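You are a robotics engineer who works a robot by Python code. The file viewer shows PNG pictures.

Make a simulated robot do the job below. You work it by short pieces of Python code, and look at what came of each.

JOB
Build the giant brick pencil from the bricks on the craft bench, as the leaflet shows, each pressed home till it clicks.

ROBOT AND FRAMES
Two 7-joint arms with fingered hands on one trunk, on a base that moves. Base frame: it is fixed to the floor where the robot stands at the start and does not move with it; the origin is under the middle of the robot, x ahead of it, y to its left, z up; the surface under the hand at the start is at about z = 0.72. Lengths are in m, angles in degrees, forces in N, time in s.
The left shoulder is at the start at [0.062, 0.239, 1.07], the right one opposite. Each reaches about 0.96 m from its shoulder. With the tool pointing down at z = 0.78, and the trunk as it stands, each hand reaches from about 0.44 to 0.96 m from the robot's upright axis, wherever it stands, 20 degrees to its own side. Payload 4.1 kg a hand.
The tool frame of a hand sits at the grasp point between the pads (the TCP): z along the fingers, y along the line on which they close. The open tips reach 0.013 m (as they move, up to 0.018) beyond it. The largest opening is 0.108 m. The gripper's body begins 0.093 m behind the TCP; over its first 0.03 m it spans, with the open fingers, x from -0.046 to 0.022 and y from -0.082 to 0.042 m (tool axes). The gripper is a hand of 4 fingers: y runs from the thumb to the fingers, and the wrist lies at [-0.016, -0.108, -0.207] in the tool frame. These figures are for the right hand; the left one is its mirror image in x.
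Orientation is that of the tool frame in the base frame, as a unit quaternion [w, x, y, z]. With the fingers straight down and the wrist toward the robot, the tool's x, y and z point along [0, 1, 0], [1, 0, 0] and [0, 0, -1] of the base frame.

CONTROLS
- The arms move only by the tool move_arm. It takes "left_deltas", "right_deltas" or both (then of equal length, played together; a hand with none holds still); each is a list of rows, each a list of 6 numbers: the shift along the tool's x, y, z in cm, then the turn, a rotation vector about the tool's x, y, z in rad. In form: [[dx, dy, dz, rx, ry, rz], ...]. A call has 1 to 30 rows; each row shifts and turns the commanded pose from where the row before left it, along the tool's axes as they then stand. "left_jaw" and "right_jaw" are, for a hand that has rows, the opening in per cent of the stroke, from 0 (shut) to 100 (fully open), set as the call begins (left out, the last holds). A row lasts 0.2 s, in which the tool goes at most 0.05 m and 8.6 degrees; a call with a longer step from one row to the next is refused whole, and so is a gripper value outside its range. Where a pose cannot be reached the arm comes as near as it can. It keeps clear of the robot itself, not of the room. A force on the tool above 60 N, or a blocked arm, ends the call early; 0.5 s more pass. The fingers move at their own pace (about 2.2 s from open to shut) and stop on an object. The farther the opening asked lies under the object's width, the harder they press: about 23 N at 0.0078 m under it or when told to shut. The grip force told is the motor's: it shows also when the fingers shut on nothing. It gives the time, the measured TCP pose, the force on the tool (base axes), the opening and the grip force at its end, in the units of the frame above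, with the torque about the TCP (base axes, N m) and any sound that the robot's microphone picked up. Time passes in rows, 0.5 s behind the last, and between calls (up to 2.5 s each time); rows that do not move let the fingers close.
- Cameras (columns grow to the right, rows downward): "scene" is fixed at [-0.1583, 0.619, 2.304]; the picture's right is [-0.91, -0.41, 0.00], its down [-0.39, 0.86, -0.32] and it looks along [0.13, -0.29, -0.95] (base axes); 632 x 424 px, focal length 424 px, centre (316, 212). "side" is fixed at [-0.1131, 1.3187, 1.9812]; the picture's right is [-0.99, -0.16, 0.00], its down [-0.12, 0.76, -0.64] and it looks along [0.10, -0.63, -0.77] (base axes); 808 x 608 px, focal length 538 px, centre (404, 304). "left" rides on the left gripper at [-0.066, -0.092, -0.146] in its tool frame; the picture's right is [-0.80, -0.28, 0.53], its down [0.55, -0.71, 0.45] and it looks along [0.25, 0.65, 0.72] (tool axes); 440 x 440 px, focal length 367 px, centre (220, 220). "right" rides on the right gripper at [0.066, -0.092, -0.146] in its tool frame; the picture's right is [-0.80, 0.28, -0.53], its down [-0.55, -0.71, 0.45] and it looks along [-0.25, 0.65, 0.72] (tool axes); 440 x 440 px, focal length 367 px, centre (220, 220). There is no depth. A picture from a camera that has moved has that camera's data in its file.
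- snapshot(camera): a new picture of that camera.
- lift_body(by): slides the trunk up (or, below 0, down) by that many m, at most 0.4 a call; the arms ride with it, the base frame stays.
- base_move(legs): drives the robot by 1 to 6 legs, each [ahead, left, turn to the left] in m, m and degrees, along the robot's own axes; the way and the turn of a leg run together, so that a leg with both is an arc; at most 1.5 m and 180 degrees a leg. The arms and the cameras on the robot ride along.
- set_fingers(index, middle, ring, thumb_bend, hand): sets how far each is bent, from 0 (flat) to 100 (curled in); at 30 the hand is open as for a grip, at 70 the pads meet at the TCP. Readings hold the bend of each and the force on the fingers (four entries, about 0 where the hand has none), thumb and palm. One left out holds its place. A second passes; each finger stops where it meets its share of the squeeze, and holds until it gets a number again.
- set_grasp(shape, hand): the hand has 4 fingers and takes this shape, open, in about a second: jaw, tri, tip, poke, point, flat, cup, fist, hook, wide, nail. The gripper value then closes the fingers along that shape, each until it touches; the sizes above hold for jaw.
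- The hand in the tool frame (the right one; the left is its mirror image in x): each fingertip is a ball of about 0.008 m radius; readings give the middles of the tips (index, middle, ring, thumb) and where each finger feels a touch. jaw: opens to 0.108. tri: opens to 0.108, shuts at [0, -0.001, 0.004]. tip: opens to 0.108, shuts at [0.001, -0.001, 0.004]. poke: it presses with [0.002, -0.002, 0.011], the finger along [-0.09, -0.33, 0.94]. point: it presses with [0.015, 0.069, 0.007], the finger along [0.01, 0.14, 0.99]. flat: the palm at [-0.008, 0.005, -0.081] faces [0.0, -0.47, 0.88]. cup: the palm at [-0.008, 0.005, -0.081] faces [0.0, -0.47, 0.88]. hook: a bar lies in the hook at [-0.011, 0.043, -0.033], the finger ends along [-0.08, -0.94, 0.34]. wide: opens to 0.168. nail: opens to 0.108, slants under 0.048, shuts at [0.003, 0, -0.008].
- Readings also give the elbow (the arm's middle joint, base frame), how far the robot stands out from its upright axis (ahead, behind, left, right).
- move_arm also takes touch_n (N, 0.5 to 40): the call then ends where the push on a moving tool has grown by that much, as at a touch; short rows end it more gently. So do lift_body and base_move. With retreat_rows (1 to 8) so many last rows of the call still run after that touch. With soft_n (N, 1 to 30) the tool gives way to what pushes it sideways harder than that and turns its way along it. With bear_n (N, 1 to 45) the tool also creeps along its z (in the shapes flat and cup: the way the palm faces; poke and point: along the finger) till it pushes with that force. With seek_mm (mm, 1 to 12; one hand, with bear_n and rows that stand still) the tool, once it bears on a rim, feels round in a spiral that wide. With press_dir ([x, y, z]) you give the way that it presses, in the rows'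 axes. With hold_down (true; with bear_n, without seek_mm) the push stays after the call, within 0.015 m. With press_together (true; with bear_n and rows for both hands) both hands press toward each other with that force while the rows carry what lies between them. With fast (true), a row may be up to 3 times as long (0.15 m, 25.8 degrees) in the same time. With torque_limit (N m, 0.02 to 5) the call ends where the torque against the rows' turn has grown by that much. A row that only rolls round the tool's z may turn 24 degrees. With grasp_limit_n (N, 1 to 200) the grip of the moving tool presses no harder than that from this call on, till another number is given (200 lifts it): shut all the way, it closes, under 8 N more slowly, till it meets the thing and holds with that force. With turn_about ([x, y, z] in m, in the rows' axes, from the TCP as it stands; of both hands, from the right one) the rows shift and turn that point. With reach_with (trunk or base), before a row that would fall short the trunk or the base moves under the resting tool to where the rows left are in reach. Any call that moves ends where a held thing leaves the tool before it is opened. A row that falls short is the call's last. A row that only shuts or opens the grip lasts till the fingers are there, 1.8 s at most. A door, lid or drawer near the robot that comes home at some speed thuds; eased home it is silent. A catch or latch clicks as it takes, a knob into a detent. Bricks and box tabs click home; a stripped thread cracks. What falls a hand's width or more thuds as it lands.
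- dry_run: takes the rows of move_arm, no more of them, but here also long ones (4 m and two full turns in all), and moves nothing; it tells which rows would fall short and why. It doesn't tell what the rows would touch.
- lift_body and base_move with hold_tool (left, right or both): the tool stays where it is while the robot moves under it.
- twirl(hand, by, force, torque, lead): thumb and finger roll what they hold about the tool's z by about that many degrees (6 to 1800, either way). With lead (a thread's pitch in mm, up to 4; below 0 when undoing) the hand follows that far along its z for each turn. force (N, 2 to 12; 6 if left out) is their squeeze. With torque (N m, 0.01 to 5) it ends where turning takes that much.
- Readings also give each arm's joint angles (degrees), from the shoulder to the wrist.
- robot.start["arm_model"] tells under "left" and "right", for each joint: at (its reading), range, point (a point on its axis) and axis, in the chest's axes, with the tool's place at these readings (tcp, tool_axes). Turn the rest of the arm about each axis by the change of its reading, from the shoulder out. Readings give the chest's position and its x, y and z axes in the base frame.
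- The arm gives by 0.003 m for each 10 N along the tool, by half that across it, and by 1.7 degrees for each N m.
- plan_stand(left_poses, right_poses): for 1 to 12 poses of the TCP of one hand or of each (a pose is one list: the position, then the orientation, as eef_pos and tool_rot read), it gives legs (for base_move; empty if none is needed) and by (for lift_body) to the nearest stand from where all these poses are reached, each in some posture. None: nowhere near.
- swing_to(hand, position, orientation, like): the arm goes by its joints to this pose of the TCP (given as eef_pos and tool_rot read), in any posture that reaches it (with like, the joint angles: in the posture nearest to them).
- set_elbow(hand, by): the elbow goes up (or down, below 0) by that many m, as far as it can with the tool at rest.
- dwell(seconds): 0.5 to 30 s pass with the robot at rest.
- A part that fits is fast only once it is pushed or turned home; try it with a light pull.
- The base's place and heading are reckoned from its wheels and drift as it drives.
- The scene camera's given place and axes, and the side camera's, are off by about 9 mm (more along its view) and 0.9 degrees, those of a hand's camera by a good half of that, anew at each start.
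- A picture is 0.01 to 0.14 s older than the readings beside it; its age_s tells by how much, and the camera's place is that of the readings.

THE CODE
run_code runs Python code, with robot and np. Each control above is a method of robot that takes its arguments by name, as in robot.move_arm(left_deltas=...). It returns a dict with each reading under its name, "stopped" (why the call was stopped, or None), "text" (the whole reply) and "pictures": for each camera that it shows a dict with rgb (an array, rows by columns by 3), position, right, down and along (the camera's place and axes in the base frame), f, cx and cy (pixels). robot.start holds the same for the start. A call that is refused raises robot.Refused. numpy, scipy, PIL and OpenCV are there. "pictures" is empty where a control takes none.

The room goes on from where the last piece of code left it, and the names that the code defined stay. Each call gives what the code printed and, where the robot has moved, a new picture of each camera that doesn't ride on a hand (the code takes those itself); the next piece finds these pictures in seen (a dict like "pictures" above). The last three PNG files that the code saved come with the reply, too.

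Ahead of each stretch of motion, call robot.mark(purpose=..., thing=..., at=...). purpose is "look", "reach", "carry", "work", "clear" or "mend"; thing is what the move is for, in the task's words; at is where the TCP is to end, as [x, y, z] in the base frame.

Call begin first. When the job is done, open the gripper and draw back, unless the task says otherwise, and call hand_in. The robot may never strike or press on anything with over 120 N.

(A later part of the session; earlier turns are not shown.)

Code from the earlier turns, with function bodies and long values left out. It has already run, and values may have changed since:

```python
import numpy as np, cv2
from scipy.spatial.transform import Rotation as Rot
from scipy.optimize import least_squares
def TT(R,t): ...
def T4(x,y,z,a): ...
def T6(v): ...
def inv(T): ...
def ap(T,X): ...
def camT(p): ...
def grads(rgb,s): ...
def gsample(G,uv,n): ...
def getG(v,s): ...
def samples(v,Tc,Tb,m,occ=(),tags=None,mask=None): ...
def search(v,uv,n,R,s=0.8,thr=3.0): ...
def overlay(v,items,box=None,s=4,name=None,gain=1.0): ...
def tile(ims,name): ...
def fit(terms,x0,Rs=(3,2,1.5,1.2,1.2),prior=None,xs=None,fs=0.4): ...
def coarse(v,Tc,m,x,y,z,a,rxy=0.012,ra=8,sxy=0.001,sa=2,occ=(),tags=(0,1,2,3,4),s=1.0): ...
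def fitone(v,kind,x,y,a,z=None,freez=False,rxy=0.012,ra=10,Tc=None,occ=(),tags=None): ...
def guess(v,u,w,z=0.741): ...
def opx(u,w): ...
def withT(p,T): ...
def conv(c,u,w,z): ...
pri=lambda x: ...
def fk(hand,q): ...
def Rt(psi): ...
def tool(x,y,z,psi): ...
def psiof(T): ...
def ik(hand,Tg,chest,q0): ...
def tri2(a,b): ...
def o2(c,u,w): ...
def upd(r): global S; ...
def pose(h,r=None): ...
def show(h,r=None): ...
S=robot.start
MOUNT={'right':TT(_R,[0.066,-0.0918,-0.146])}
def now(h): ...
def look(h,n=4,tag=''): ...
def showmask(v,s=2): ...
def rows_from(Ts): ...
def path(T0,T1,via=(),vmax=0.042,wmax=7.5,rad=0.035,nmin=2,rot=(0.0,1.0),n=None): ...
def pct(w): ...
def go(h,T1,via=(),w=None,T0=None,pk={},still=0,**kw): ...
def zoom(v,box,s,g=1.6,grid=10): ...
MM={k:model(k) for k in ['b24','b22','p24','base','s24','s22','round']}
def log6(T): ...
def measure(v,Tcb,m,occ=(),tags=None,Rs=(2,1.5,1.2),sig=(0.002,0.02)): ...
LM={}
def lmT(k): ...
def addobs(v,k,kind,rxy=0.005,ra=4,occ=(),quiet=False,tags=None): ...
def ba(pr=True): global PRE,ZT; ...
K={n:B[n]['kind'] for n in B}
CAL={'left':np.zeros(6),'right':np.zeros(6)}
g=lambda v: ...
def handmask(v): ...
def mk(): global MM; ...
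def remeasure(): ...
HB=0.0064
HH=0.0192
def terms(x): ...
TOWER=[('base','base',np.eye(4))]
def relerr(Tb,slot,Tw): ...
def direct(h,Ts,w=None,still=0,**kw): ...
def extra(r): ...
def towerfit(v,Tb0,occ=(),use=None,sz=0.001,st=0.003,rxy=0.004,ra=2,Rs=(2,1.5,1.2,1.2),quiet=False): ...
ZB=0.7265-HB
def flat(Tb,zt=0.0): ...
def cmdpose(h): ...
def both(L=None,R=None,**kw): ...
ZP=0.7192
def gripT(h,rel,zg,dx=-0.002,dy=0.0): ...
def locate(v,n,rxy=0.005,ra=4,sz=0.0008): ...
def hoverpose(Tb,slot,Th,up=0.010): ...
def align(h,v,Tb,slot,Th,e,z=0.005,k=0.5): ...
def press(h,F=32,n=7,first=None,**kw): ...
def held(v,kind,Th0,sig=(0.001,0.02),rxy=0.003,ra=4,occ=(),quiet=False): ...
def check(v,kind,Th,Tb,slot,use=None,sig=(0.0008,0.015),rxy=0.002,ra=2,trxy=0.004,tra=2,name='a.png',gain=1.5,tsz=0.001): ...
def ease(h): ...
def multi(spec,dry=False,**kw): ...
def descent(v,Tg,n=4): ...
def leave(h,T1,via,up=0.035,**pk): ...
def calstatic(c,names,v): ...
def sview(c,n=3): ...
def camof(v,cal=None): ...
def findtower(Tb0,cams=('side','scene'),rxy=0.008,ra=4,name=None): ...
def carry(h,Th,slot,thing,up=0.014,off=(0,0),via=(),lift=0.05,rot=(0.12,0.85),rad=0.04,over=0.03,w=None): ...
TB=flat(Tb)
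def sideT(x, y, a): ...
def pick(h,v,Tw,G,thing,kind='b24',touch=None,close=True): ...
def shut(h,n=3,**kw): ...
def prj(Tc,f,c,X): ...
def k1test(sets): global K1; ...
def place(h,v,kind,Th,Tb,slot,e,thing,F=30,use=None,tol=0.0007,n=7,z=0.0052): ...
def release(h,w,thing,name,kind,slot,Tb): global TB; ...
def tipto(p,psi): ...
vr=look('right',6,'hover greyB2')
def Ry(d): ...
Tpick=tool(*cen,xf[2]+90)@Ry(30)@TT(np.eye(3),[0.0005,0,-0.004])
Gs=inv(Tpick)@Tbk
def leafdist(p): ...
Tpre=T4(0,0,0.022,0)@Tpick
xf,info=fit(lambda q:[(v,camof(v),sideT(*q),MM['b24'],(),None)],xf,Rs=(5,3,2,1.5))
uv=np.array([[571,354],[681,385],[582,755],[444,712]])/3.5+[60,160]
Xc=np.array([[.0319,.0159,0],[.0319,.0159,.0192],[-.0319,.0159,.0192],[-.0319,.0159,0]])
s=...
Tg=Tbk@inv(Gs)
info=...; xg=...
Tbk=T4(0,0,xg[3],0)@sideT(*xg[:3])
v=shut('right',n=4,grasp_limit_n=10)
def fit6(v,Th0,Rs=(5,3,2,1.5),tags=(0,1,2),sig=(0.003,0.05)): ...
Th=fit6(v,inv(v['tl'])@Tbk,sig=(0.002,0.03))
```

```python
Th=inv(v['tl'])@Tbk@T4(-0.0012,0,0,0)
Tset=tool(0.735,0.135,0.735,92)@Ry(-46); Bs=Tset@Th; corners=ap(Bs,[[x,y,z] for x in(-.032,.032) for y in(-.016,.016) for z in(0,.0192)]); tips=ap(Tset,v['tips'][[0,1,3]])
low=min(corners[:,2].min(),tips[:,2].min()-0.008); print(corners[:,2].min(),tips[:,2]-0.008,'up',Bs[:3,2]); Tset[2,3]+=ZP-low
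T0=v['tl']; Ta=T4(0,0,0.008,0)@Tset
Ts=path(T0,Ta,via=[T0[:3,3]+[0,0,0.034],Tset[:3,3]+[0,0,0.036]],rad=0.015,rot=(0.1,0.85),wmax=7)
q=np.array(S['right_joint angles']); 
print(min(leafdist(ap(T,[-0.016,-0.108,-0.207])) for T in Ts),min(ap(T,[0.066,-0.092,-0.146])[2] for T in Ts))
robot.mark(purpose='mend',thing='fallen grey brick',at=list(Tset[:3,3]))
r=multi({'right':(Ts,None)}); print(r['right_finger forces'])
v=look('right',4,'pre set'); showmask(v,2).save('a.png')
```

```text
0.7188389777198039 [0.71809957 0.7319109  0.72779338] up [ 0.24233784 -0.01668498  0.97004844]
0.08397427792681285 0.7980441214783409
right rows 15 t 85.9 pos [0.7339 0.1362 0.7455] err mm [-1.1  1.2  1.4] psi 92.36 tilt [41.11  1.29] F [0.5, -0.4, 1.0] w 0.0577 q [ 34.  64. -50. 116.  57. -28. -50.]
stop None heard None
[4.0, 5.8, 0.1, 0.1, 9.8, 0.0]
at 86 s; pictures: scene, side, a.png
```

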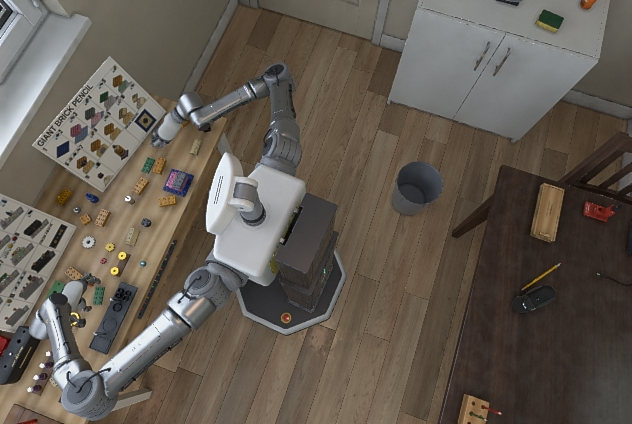

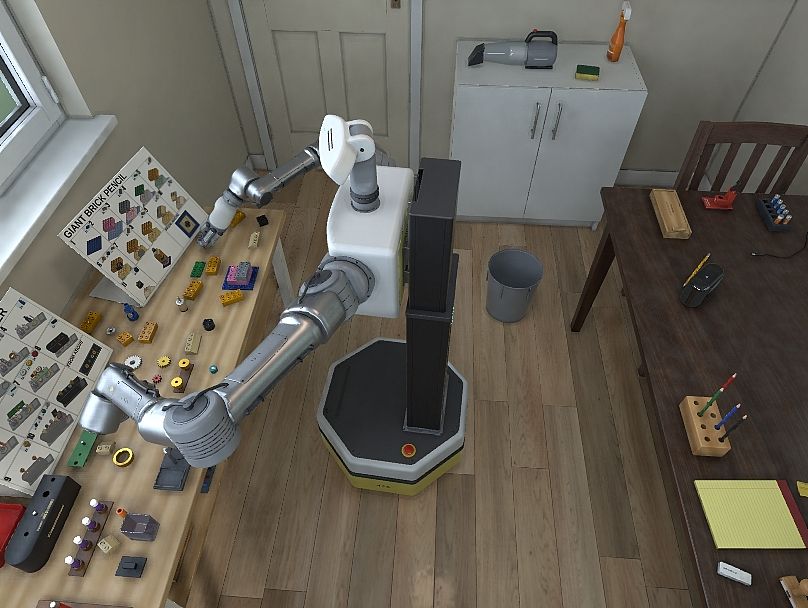

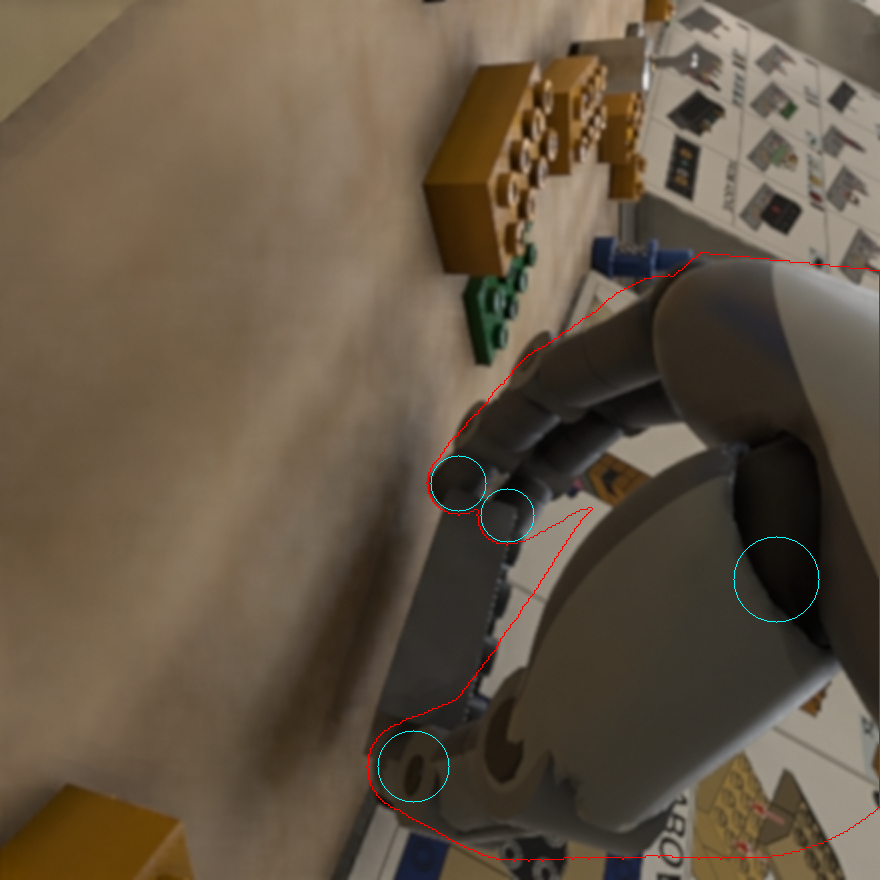

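```python
T0=v['tl']; r=direct('right',[T0]+[T4(0,0,-d,0)@T0 for d in(0.004,0.0065,0.0085)],touch_n=2.5)
Tn=now('right'); Bs=Tn@Th
r=upd(robot.move_arm(right_deltas=[[0]*6],right_jaw=pct(0.078),grasp_limit_n=200)); print(r['time_s'],r['right_gripper_width'],r['right_ft_force'],r.get('heard'))
c=Bs[:3,3]; Tg=tool(c[0]-0.001,c[1],0.772,92)
Ts=path(Tn,Tg,via=[Tn[:3,3]+[0,0,0.02]],rad=0.01,rot=(0.12,1.0))
r=multi({'right':(Ts,None)})
vr=look('right',6,'hover greyB3'); LM['greyB3']=np.array([c[0],c[1],0,92]);K['greyB3']='b24'
Tw=locate(vr,'greyB3',rxy=0.01,ra=8); overlay(vr,[(camof(vr),Tw,MM['b24'])],box=(0,60,380,440),s=2.5,name='a.png',gain=1.3)
```

```text
right rows 3 t 87.1 pos [0.7362 0.1363 0.7396] psi 92.42 tilt [41.12  1.38] F [-0.5, 0.6, 0.5] M [0.05, 0.0, 0.02] w 0.0577 stop stopped in row 3 (right hand): the force on the tool changed by as much as was asked; the commanded pose now lies on the row's line, as far along as the tool got
   extra {'right_touch': [[0.0083, 0.0302, 0.0041], [-0.0091, 0.0301, 0.004], None, [-0.0039, -0.0327, 0.0026]], 'stopped in row 3 (right hand)': "the force on the tool changed by as much as was asked; the commanded pose now lies on the row's line, as far along as the tool got"}
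88.4 0.0769 [-0.2, -0.4, -0.7] None
right rows 8 t 91.1 pos [0.7375 0.1349 0.7737] err mm [ 0.2 -0.7  1.7] psi 91.72 tilt [0.1  0.16] F [0.1, -0.2, -0.2] w 0.0775 q [ 60.  57. -55.  87. 110. -69. -57.]
stop None heard None
held: in tool mm [-5.66 -0.8  53.61] | world [0.7432 0.1345 0.7201] yaw 92.25 tilt [-0.01 -0.02] 285 0.249 0.87
at 91 s; pictures: scene, side, a.png
```

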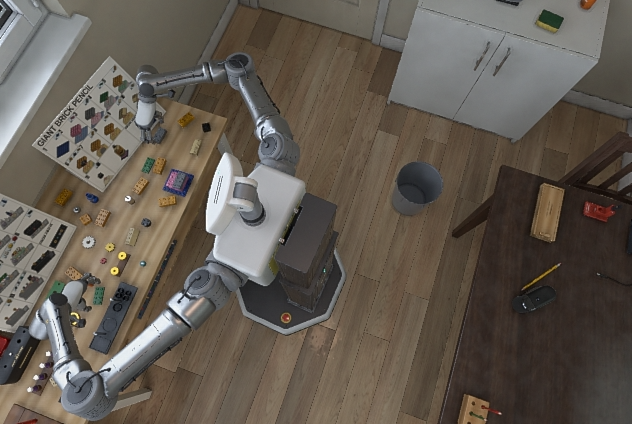

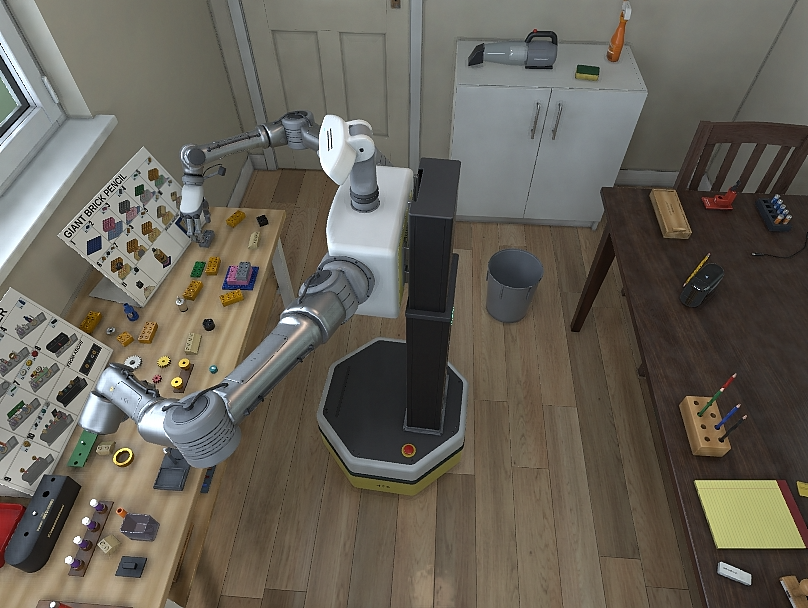

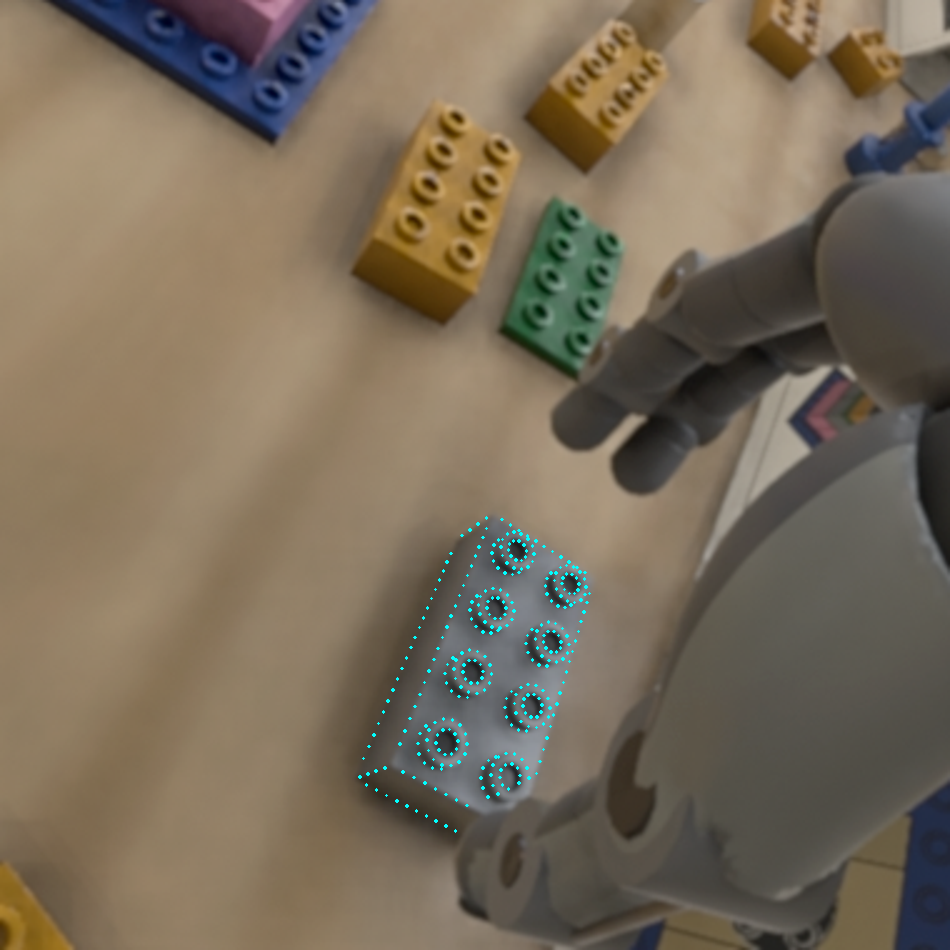

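```python
G=gripT('right',0,0.017,dx=-0.0018)
v,Th=pick('right',vr,Tw,G,'second grey brick')
slot=T4(0.016,0,HB+HH,90)
v=carry('right',Th,slot,'second grey brick',up=0.009,off=(0.005,0),lift=0.03,over=0.014,rad=0.02)
if S['stopped'] is None: Th,Tb,e=check(v,'b24',Th,TB,slot,trxy=0.004,tra=2)
```

```text
right rows 4 t 92.4 pos [0.7396 0.1344 0.736 ] psi 92.24 tilt [-0.    0.17] F [0.5, -0.6, 0.6] M [-0.04, 0.05, -0.01] w 0.0775 stop None
shut: t 94.3 w 0.0539 forces [11.3, 11.4, 0.0, 0.1, 22.7, 0.0] F [-0.8, -0.4, -0.2] touch [[0.009, 0.0305, 0.004], [-0.0082, 0.0318, 0.0039], None, [-0.0045, -0.0317, 0.0032]] None
[[0.0091, 0.0359, 0.0039], [-0.0091, 0.0355, 0.0036], [-0.0263, -0.0056, -0.0676], [-0.004, -0.0374, 0.0026]]
held: in tool mm [-2.84 -0.18 16.12] | world [0.7425 0.1345 0.7197] yaw 92.59 tilt [-0.42 -0.59] 236 0.331 0.83
right rows 8 t 96.4 pos [0.5889 0.2836 0.7706] err mm [-0.2  0.9 -0.3] psi 96.29 tilt [-0.05 -0.12] F [-0.2, 0.3, 0.0] w 0.0533 q [ 58.  56. -62. 122.  91. -57. -25.]
stop None heard None
ff [11.3, 11.1, 0.0, 0.0, 22.4, 0.0] [[0.0091, 0.0314, 0.0037], [-0.0092, 0.0309, 0.0041], None, [-0.0039, -0.0322, 0.0026]]
held: in tool mm [-3.29 -0.42 16.02] | world [0.5922 0.2835 0.7545] yaw 96.51 tilt [-1.03 -0.27] 247 0.275 0.89
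tower top [0.572  0.2805 0.764 ] dz mm -0.9 yaw 6.67 tilt [-0.05 -0.  ] 784 0.326 0.8
brick vs its place: mm [ 0.61 -4.44  9.71] deg [-1.   -0.16 -0.17]
at 96 s; pictures: scene, side, a.png
```

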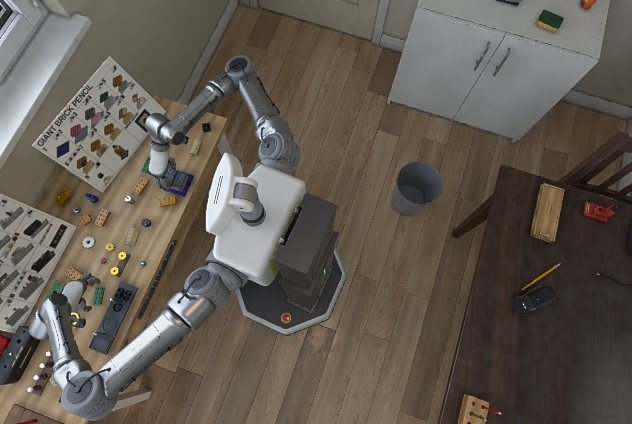

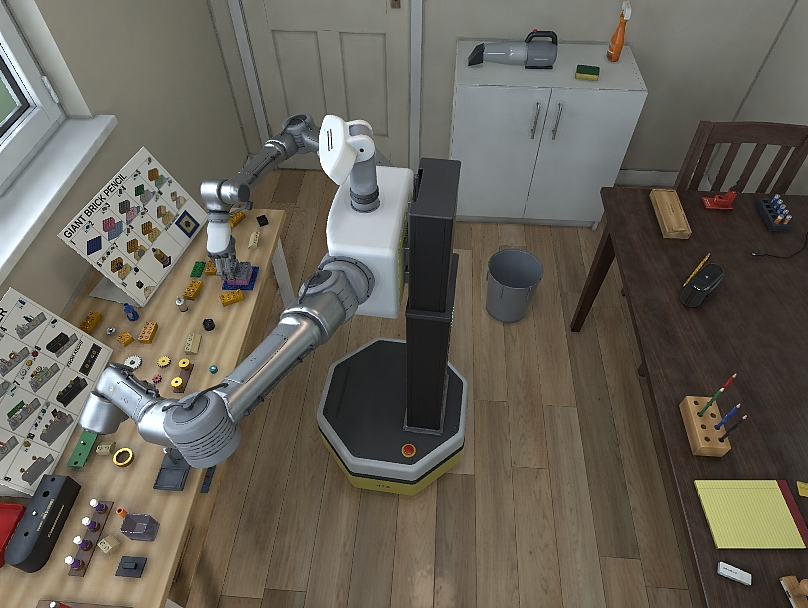

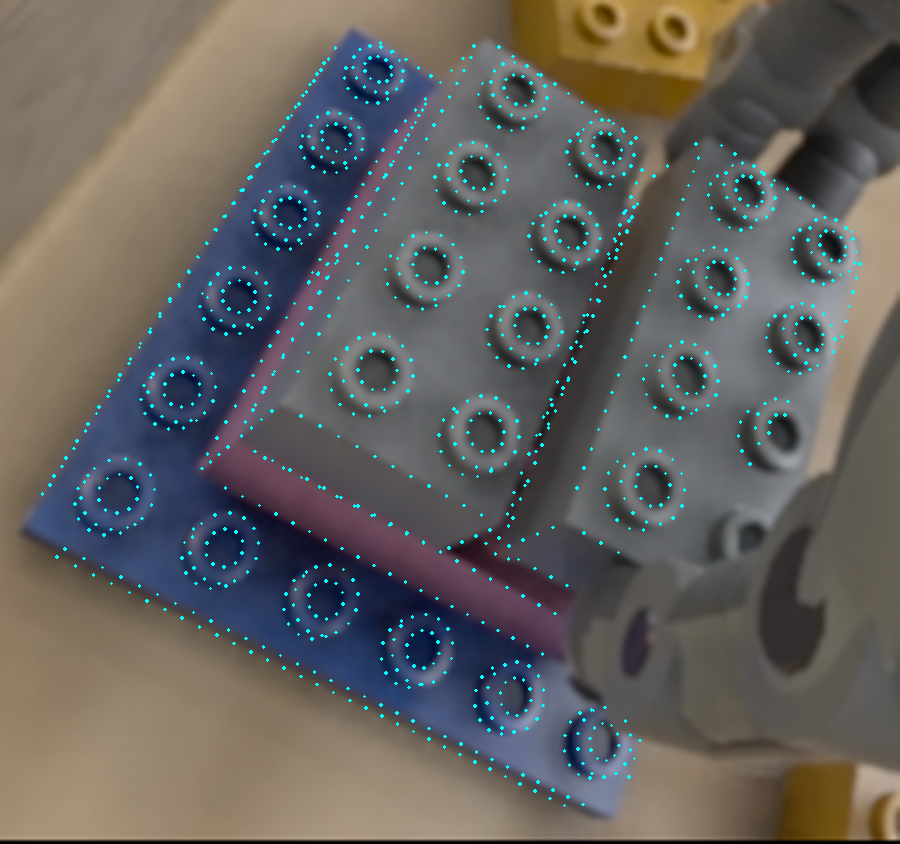

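```python
def place(h,v,kind,Th,Tb,slot,e,thing,F=30,use=None,tol=0.0009,n=7,z=0.0052):
    robot.mark(purpose='carry',thing=thing,at=list((Tb@slot@T4(0,0,z,0)@inv(Th))[:3,3]))
    for k in range(2):
        r=align(h,v,Tb,slot,Th,e,z=z)
        v=look(h,6,'aligned'); Th,Tb,e=check(v,kind,Th,Tb,slot,use=use,trxy=0.003,tra=1,rxy=0.001,ra=1)
        good=np.abs(e[:2]).max()<=tol and abs(e[5])<=0.02
        if good or r['stopped'] or np.abs(e[:2]).max()>0.003 or e[2]<0.004: break
    if r['stopped'] or not good: print('NOT PRESSED'); return v,Th,Tb,e,False
    robot.mark(purpose='work',thing=thing,at=list(v['tl'][:3,3]-[0,0,e[2]]))
    r=press(h,F,n)
    v=look(h,6,'pressed'); Th,Tb,e=check(v,kind,Th@T4(0,0,0.002,0),Tb,slot,use=use,sig=(0.001,0.02),name='b.png',trxy=0.003)
    return v,Th,Tb,e,('click' in str(r.get('heard')))
def direct(h,Ts,w=None,still=0,**kw):
    rows=rows_from(Ts)+[[0.]*6]*still; a={h+'_deltas':rows}
    if w is not None: a[h+'_jaw']=pct(w)
    r=upd(robot.move_arm(**a,**kw)); T=now(h)
    print(f'{h} rows {len(rows)} t {r["time_s"]} pos',T[:3,3].round(4),'psi',round(psiof(T),2),'F',r[h+'_ft_force'],'w',r[h+'_gripper_width'],'stop',r['stopped'],'heard',r.get('heard')); return r
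def topz(): return ZB+max(t[2][2,3]+MM[t[1]]['h'] for t in TOWER)+0.0045
def tohover(h,n,psi,z=0.772,via=(),zt=None,dxy=(0,0),**pk):
    q=LM[n]; T0=now(h); Tg=tool(q[0]+dxy[0],q[1]+dxy[1],z,psi); zt=max(topz()+0.034,z+0.01) if zt is None else zt
    kw=dict(rad=0.018,rot=(0.2,0.85)); kw.update(pk)
    return path(T0,Tg,via=[[T0[0,3],T0[1,3],zt]]+list(via),**kw)
v,Th,Tb,e,ok=place('right',v,'b24',Th,Tb,slot,e,'second grey brick')
if ok:
    v=release('right',0.074,'second grey brick','greyB','b24',slot,Tb)
    robot.mark(purpose='reach',thing='first green plate',at=[0.72,0.264,0.77])
    r=multi({'right':(tohover('right','greenA',96,z=0.77,via=[[0.70,0.266,0.80]],dxy=(0,-0.002)),None)})
    vr=look('right',6,'hover greenA'); Tw=locate(vr,'greenA'); print(S['right_fingertips'])
    T3=locate(vr,'Y3'); print('Y3 corner in plate frame',ap(inv(Tw)@T3,[[-0.032,-0.016,0],[-0.032,0.016,0]]).round(4)); showmask(vr,2).save('c.png')
```

```text
right rows 2 t 97.3 pos [0.5853 0.2821 0.7658] psi 96.27 F [-0.2, -0.6, -0.1] w 0.0531 stop None heard None
held: in tool mm [-2.97 -0.59 15.85] | world [0.5882 0.2818 0.7499] yaw 96.72 tilt [-0.32  0.04] 229 0.321 0.9
tower top [0.5712 0.2812 0.7645] dz mm 0.5 yaw 7.42 tilt [-0.07 -0.  ] 765 0.353 0.79
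brick vs its place: mm [-1.58 -0.85  4.61] deg [-0.25  0.07 -0.69]
right rows 1 t 98.0 pos [0.5836 0.2827 0.7663] psi 97.2 F [0.0, 0.3, 0.3] w 0.0531 stop None heard None
held: in tool mm [-2.86 -0.81 15.66] | world [0.5864 0.2821 0.7507] yaw 97.7 tilt [-0.13  0.28] 229 0.263 0.92
tower top [0.5698 0.2803 0.7648] dz mm 0.31 yaw 7.5 tilt [-0.03  0.02] 753 0.358 0.8
brick vs its place: mm [-0.38 -0.7   5.04] deg [-0.06  0.26  0.2 ]
press t 99.9 HEARD click F [-1.6, -1.6, 28.2] M [-0.01, -0.05, -0.03] ff [11.5, 13.1, 0.0, 0.0, 25.0, 0.0] touch [[0.0089, 0.0307, 0.0034], [-0.0092, 0.0302, 0.0032], None, [-0.0034, -0.0338, 0.0021]] None
held: in tool mm [-2.96 -1.42 13.26] | world [0.5882 0.2826 0.7449] yaw 97.66 tilt [-0.41 -0.67] 210 0.275 0.86
tower top [0.5719 0.2798 0.7648] dz mm 0.03 yaw 7.39 tilt [ 0.01 -0.08] 759 0.353 0.77
brick vs its place: mm [ 0.59 -0.54 -0.74] deg [-0.5  -0.53  0.26]
ease F [1.0, 0.1, 2.4] None None
open t 102.2 w 0.0734 F [0.6, -0.4, -1.5] [0.0, 0.1, 0.0, 0.0, 0.1, 0.0] None
tower top [0.5702 0.2813 0.7647] dz mm -0.15 yaw 7.26 tilt [ 0.09 -0.08] 632 0.313 0.81
right rows 7 t 104.0 pos [0.7176 0.2644 0.7695] err mm [-2.4  0.2 -0.5] psi 96.06 tilt [-0.03 -0.15] F [-0.1, -0.2, -0.6] w 0.0734 q [ 64.  47. -59.  93. 103. -65. -46.]
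stop None heard None
held: in tool mm [-2.44  1.81 50.72] | world [0.7198 0.2663 0.7188] yaw 95.9 tilt [0.01 0.01] 279 0.23 0.87
[[0.0093, 0.0456, 0.0038], [-0.0095, 0.0455, 0.0038], [-0.0273, -0.0082, -0.0604], [-0.005, -0.0454, 0.0017]]
held: in tool mm [11.27 94.65 49.98] | world [0.6964 0.3572 0.7193] yaw 84.3 tilt [-0.02 -0.02] 237 0.327 0.81
Y3 corner in plate frame [[0.0582 0.0047 0.0005]
 [0.0647 0.0361 0.0005]]
at 104 s; pictures: scene, side, a.png, b.png, c.png
```

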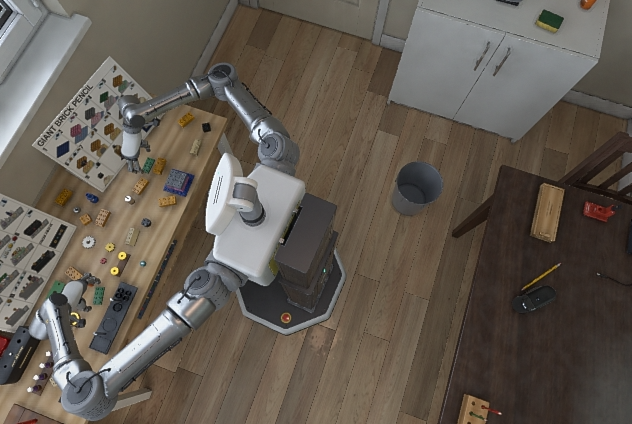

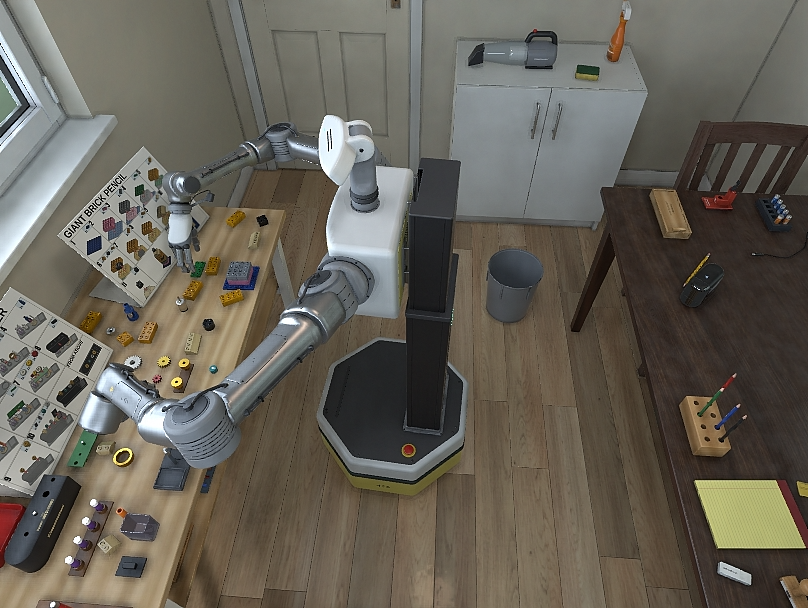

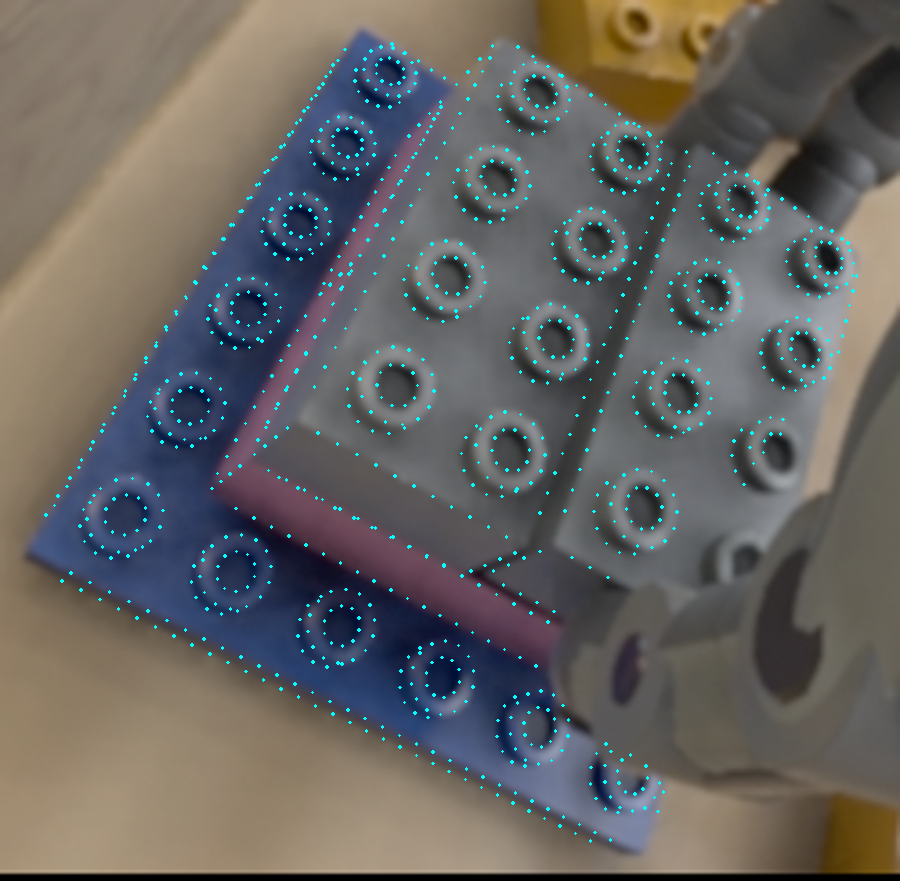

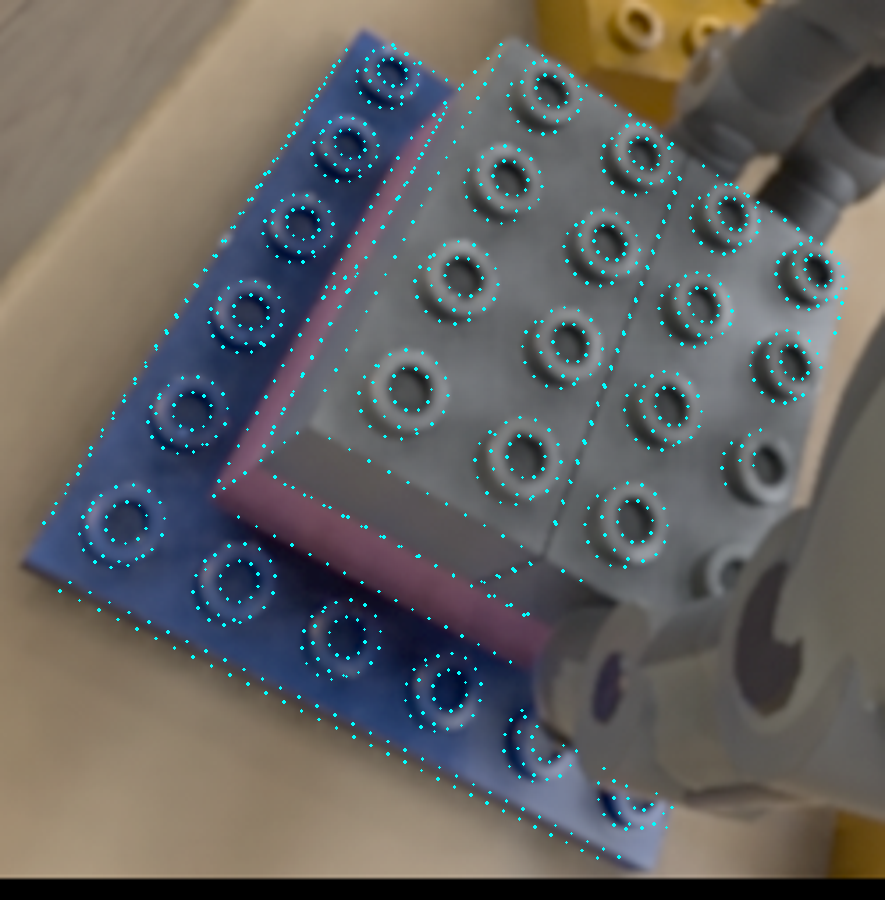

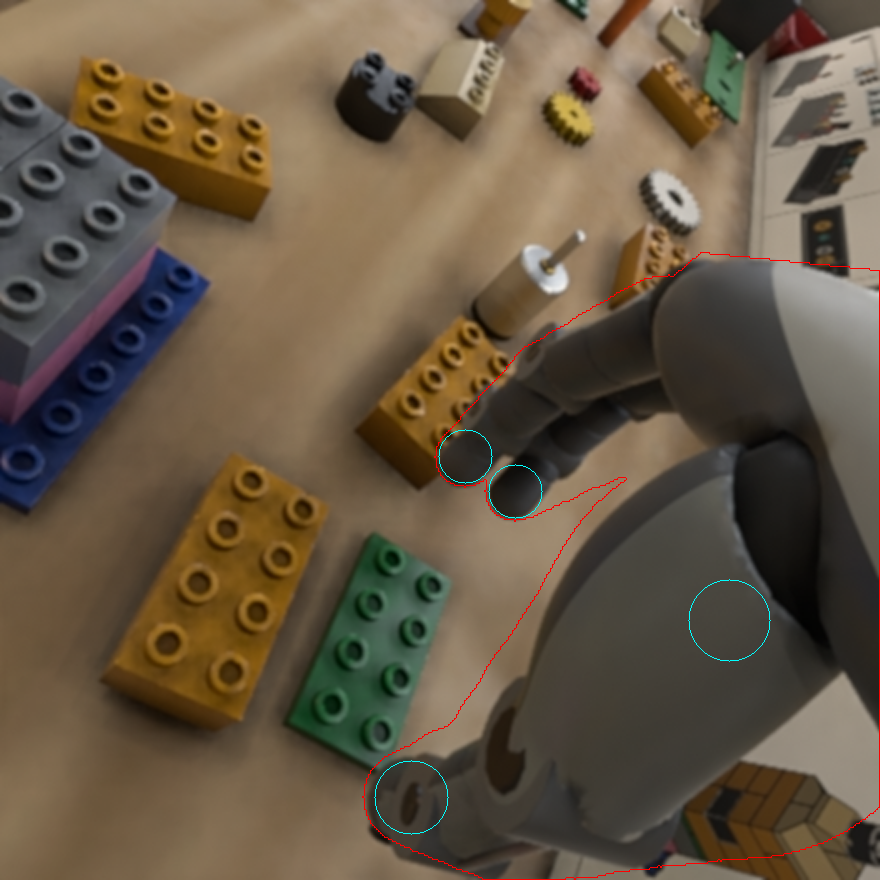

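```python
G=gripT('right',0,0.0105,dx=-0.0015,dy=0.002)
Tg=Tw@inv(G); robot.mark(purpose='reach',thing='first green plate',at=list(Tg[:3,3]))
Ts=descent(vr,T4(0,0,0.005,0)@Tg)+[T4(0,0,0.0025,0)@Tg,Tg]
r=direct('right',Ts,touch_n=2.5)
v=look('right',4,'at greenA'); Tq=held(v,'p24',G@T4(0,0,-0.002,0),sig=(0.0015,0.003),rxy=0.003,ra=2); print(S['right_fingertips'],S.get('right_touch'))
overlay(v,[(camof(v),v['tl']@Tq,MM['p24'])],box=(100,150,340,420),s=3.5,name='a.png',gain=1.5)
```

```text
right rows 6 t 106.5 pos [0.7222 0.2639 0.7335] psi 95.92 F [1.2, -0.1, 1.0] w 0.0733 stop stopped in row 6 (right hand): the force on the tool changed by as much as was asked; the commanded pose now lies on the row's line, as far along as the tool got heard None
held: in tool mm [ 1.19  2.74 13.62] | world [0.7208 0.2665 0.7199] yaw 95.78 tilt [-0.12 -0.03] 268 0.248 0.84
[[0.0093, 0.0456, 0.0038], [-0.0095, 0.0455, 0.0038], [-0.0273, -0.0082, -0.0604], [-0.005, -0.0454, 0.0017]] [None, [-0.0142, 0.0453, 0.0127], None, None]
at 106 s; pictures: scene, side, a.png
```

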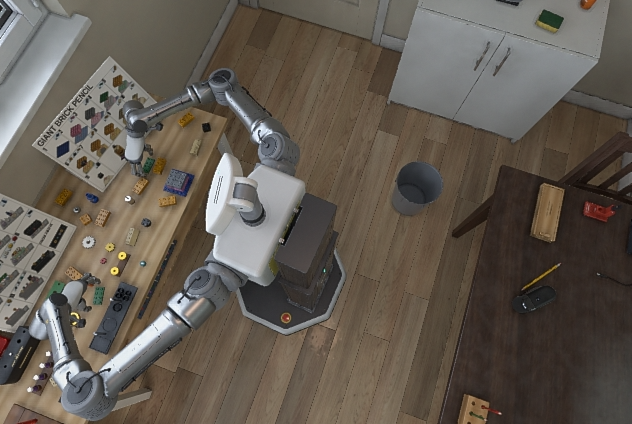

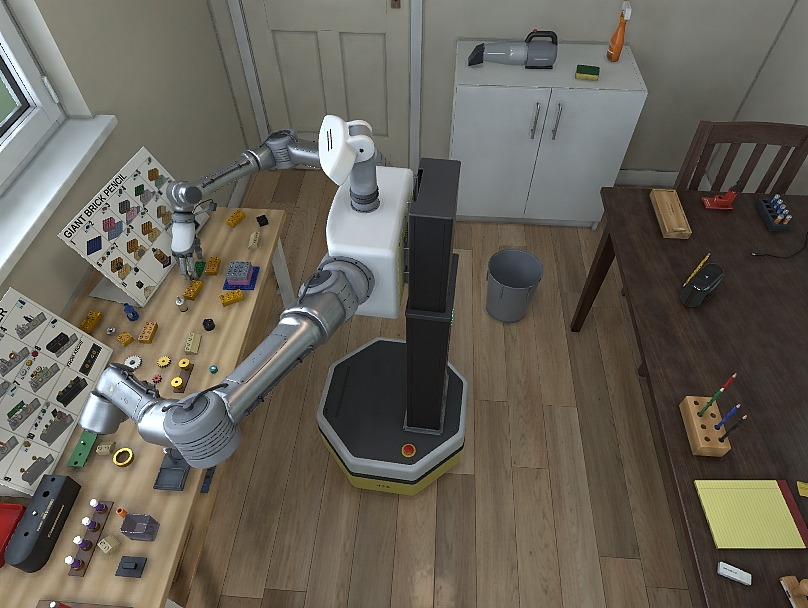

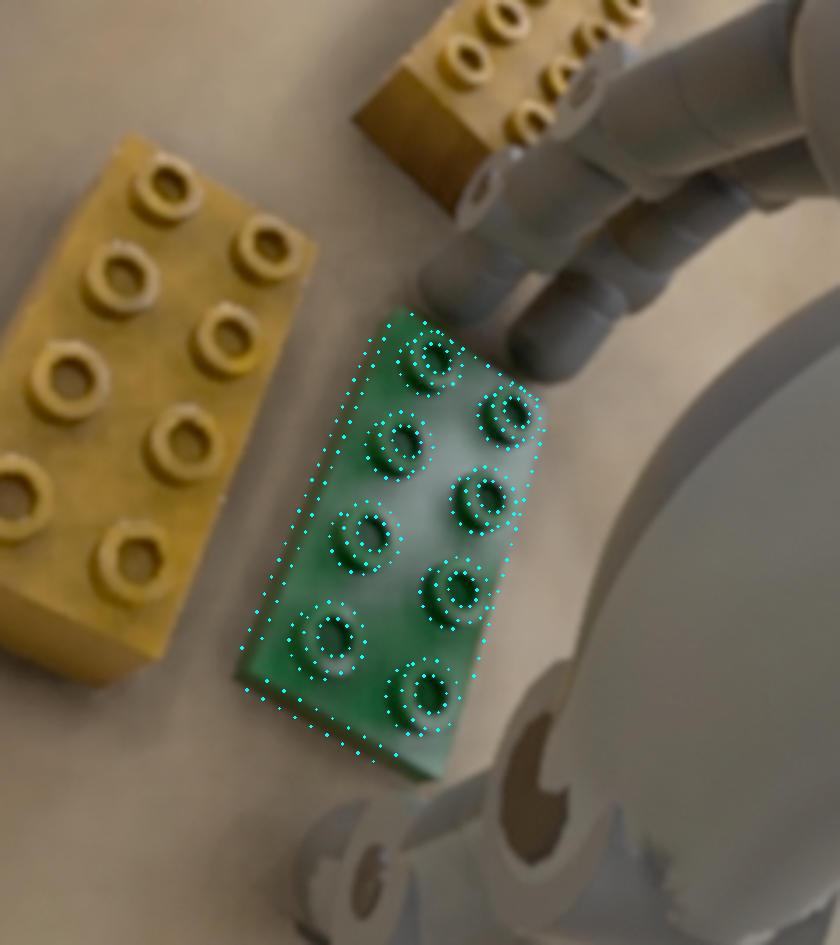

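```python
v=shut('right',n=5,bear_n=3,grasp_limit_n=12); print(S['right_fingertips'])
Th=held(v,'p24',Tq,sig=(0.001,0.02),rxy=0.005,ra=5)
robot.mark(purpose='carry',thing='first green plate',at=[0.572,0.265,0.79])
T0=cmdpose('right'); r=direct('right',path(T0,T4(0,0,0.012,0)@T0,n=2)); print(r['right_finger forces'],r.get('right_touch'),r['right_fingertips'])
v=look('right',6,'lifted'); Th=held(v,'p24',Th,sig=(0.002,0.06),rxy=0.003,ra=3)
overlay(v,[(camof(v),v['tl']@Th,MM['p24'])],box=(100,150,340,420),s=3.5,name='a.png',gain=1.5)
```

```text
shut: t 109.0 w 0.0567 forces [1.8, 2.4, 0.0, 0.0, 4.0, 0.1] F [0.6, 0.4, 3.8] touch [[0.0093, 0.0313, 0.0069], [-0.0077, 0.0319, 0.008], None, [-0.0023, -0.0322, 0.0076]] None
[[0.0092, 0.0363, 0.0056], [-0.0094, 0.0376, 0.0051], [-0.0269, -0.0062, -0.0647], [-0.0039, -0.0369, 0.0032]]
held: in tool mm [ 0.88 -1.08 14.38] | world [0.7213 0.2619 0.7194] yaw 96.77 tilt [ 0.08 -0.32] 242 0.279 0.88
right rows 2 t 110.1 pos [0.7204 0.2626 0.7449] psi 95.94 F [-0.7, 0.6, -0.6] w 0.0355 stop stopped in row 2 (right hand): the held thing left the tool; the commanded pose is now the measured one heard None
[0.0, 0.0, 0.0, 0.1, 0.0, 0.0] None [[0.009, 0.0262, 0.0043], [-0.0094, 0.0262, 0.0034], [-0.0266, -0.0085, -0.0592], [-0.002, -0.0251, 0.0034]]
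held: in tool mm [ 3.03 -2.83 15.8 ] | world [0.7178 0.2594 0.729 ] yaw 100.06 tilt [-1.28 -2.12] 110 0.343 0.76
at 110 s; pictures: scene, side, a.png
```

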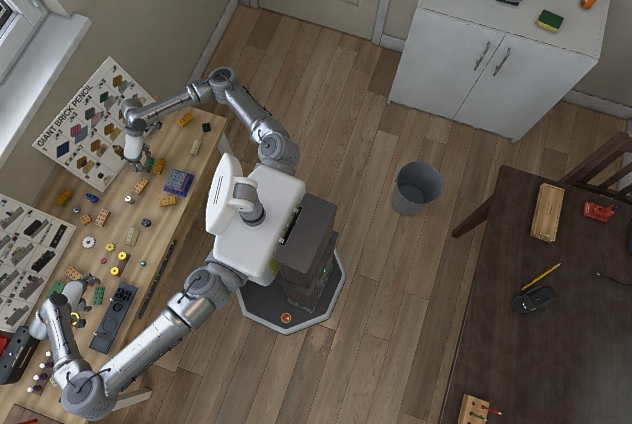

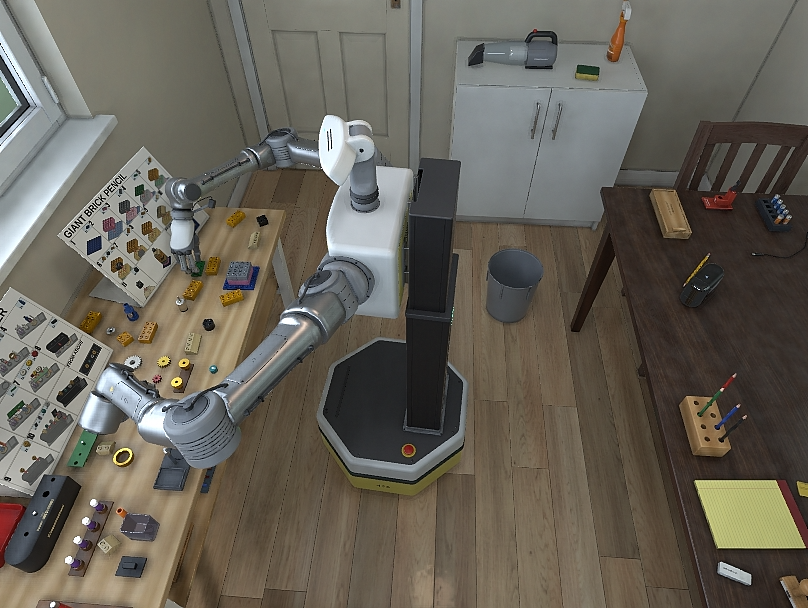

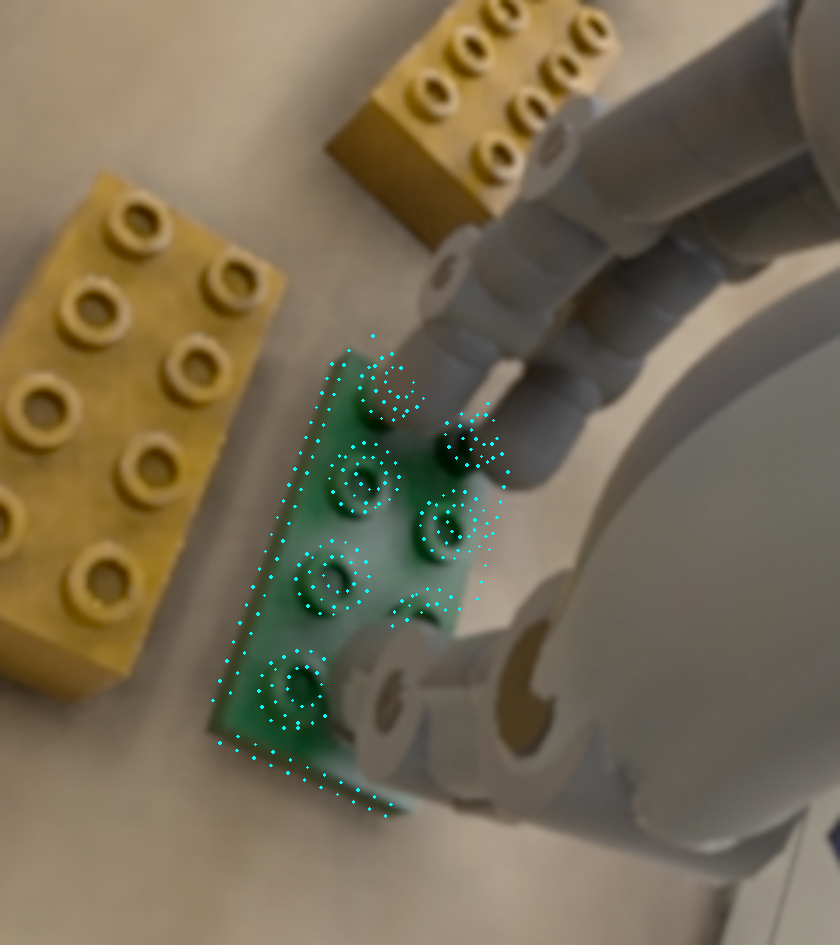

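```python
LM['greenA2']=np.array([0.7213,0.262,0,96.8]);K['greenA2']='p24'
Tw=locate(v,'greenA2',rxy=0.006,ra=5)
def Rx(d): return TT(Rot.from_rotvec([np.radians(d),0,0]).as_matrix(),[0,0,0])
G=gripT('right',0,0.0105,dx=-0.0015,dy=0.0)
Tg=Tw@inv(G)@Rx(-1.8); print('tips z',ap(Tg,[[0,0.037,0.0053],[0,-0.037,0.003]])[:,2])
robot.mark(purpose='mend',thing='first green plate',at=list(Tg[:3,3]))
Ta=T4(0,0,v['tl'][2,3]-Tg[2,3],0)@Tg
r=direct('right',[v['tl'],v['tl'],Ta],w=0.072)
v=look('right',4,'over greenA'); Tw=locate(v,'greenA2',rxy=0.006,ra=5); print(S['right_fingertips'])
Tg=Tw@inv(G)@Rx(-1.8)
r=direct('right',[v['tl']]+[T4(0,0,d,0)@Tg for d in(0.009,0.005,0.0025,0)],touch_n=4); print(r.get('right_touch'))
v=look('right',4,'at greenA'); Tq=held(v,'p24',inv(v['tl'])@Tw,sig=(0.0015,0.003),rxy=0.003,ra=2)
```

```text
held: in tool mm [ 0.14  0.19 25.01] | world [0.7204 0.2627 0.7198] yaw 99.65 tilt [-0.   -0.03] 187 0.255 0.87
tips z [0.72612145 0.72609592]
right rows 2 t 112.1 pos [0.7194 0.2628 0.7434] psi 99.77 F [-0.7, -0.7, 0.2] w 0.0745 stop None heard None
held: in tool mm [-1.19 -1.01 24.42] | world [0.7207 0.2629 0.719 ] yaw 99.31 tilt [ 0.01 -0.01] 247 0.253 0.87
[[0.0093, 0.0436, 0.0046], [-0.0096, 0.0425, 0.0044], [-0.0266, -0.0085, -0.0592], [-0.0051, -0.0437, 0.0035]]
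right rows 4 t 113.3 pos [0.72   0.2631 0.7342] psi 99.19 F [-0.1, -0.4, -0.2] w 0.07 stop stopped in row 4 (right hand): the force on the tool changed by as much as was asked; the commanded pose now lies on the row's line, as far along as the tool got heard None
None
held: in tool mm [-1.13  0.1  14.63] | world [0.7211 0.2638 0.7196] yaw 99.31 tilt [ 0.01 -0.09] 254 0.273 0.84
at 113 s; pictures: scene, side
```

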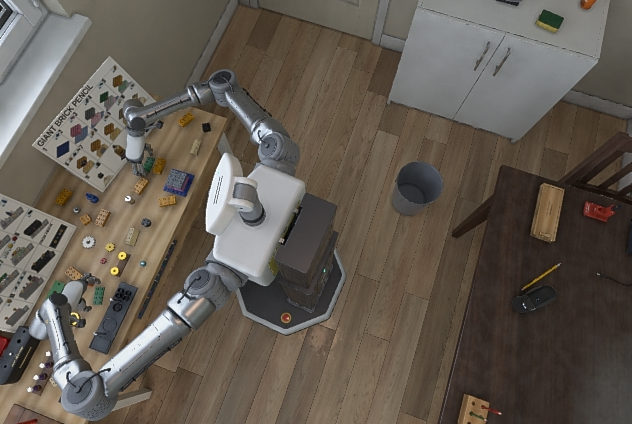

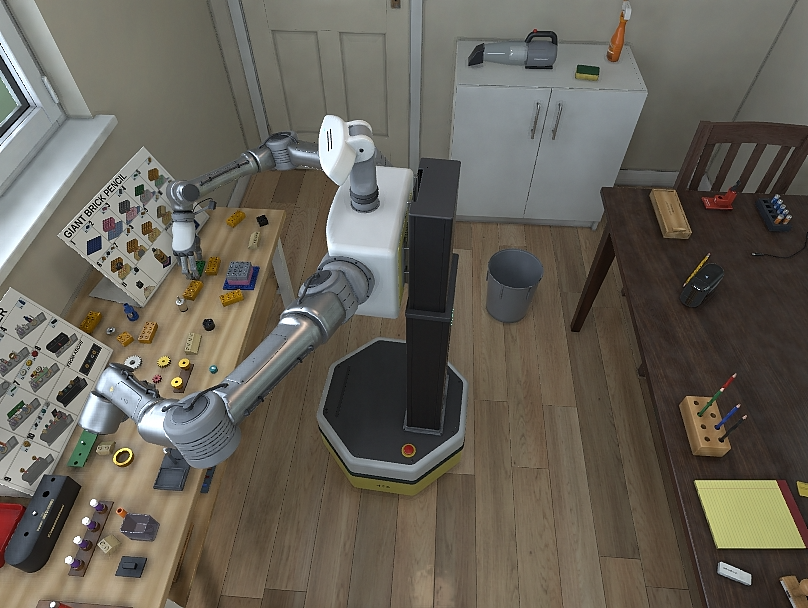

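```python
r=upd(robot.move_arm(right_deltas=[[0]*6]*3,bear_n=8)); print(r['right_ft_force'],r['right_finger forces'],r.get('right_touch'),r['right_fingertips'])
v=shut('right',n=7,bear_n=12,grasp_limit_n=200); print(S['right_fingertips'],S['right_grip_force'])
Th=held(v,'p24',Tq@T4(0,0,0.001,0),sig=(0.001,0.02),rxy=0.005,ra=5)
overlay(v,[(camof(v),v['tl']@Th,MM['p24'])],box=(100,150,340,420),s=3.5,name='a.png',gain=1.5)
```

```text
[-1.3, 1.3, 9.9] [0.0, 0.0, 0.1, 0.0, 9.3, 0.1] [None, None, None, [-0.0014, -0.0492, 0.012]] [[0.0093, 0.0436, 0.0046], [-0.0096, 0.0425, 0.0044], [-0.0266, -0.0085, -0.0592], [-0.0048, -0.0447, 0.0026]]
shut: t 116.3 w 0.0571 forces [4.1, 1.6, 0.1, 0.0, 11.3, 0.0] F [0.2, -1.2, 12.7] touch [[0.0121, 0.0307, 0.0102], [-0.0095, 0.027, 0.007], None, [-0.0021, -0.0437, 0.0099]] None
[[0.0095, 0.0317, 0.0045], [-0.01, 0.0318, 0.0038], [-0.0268, -0.007, -0.0624], [-0.0037, -0.0418, 0.0028]] 5.6
held: in tool mm [-0.74 -5.07 13.79] | world [0.7213 0.2579 0.7196] yaw 99.8 tilt [ 0.16 -0.44] 231 0.268 0.88
at 116 s; pictures: scene, side, a.png
```

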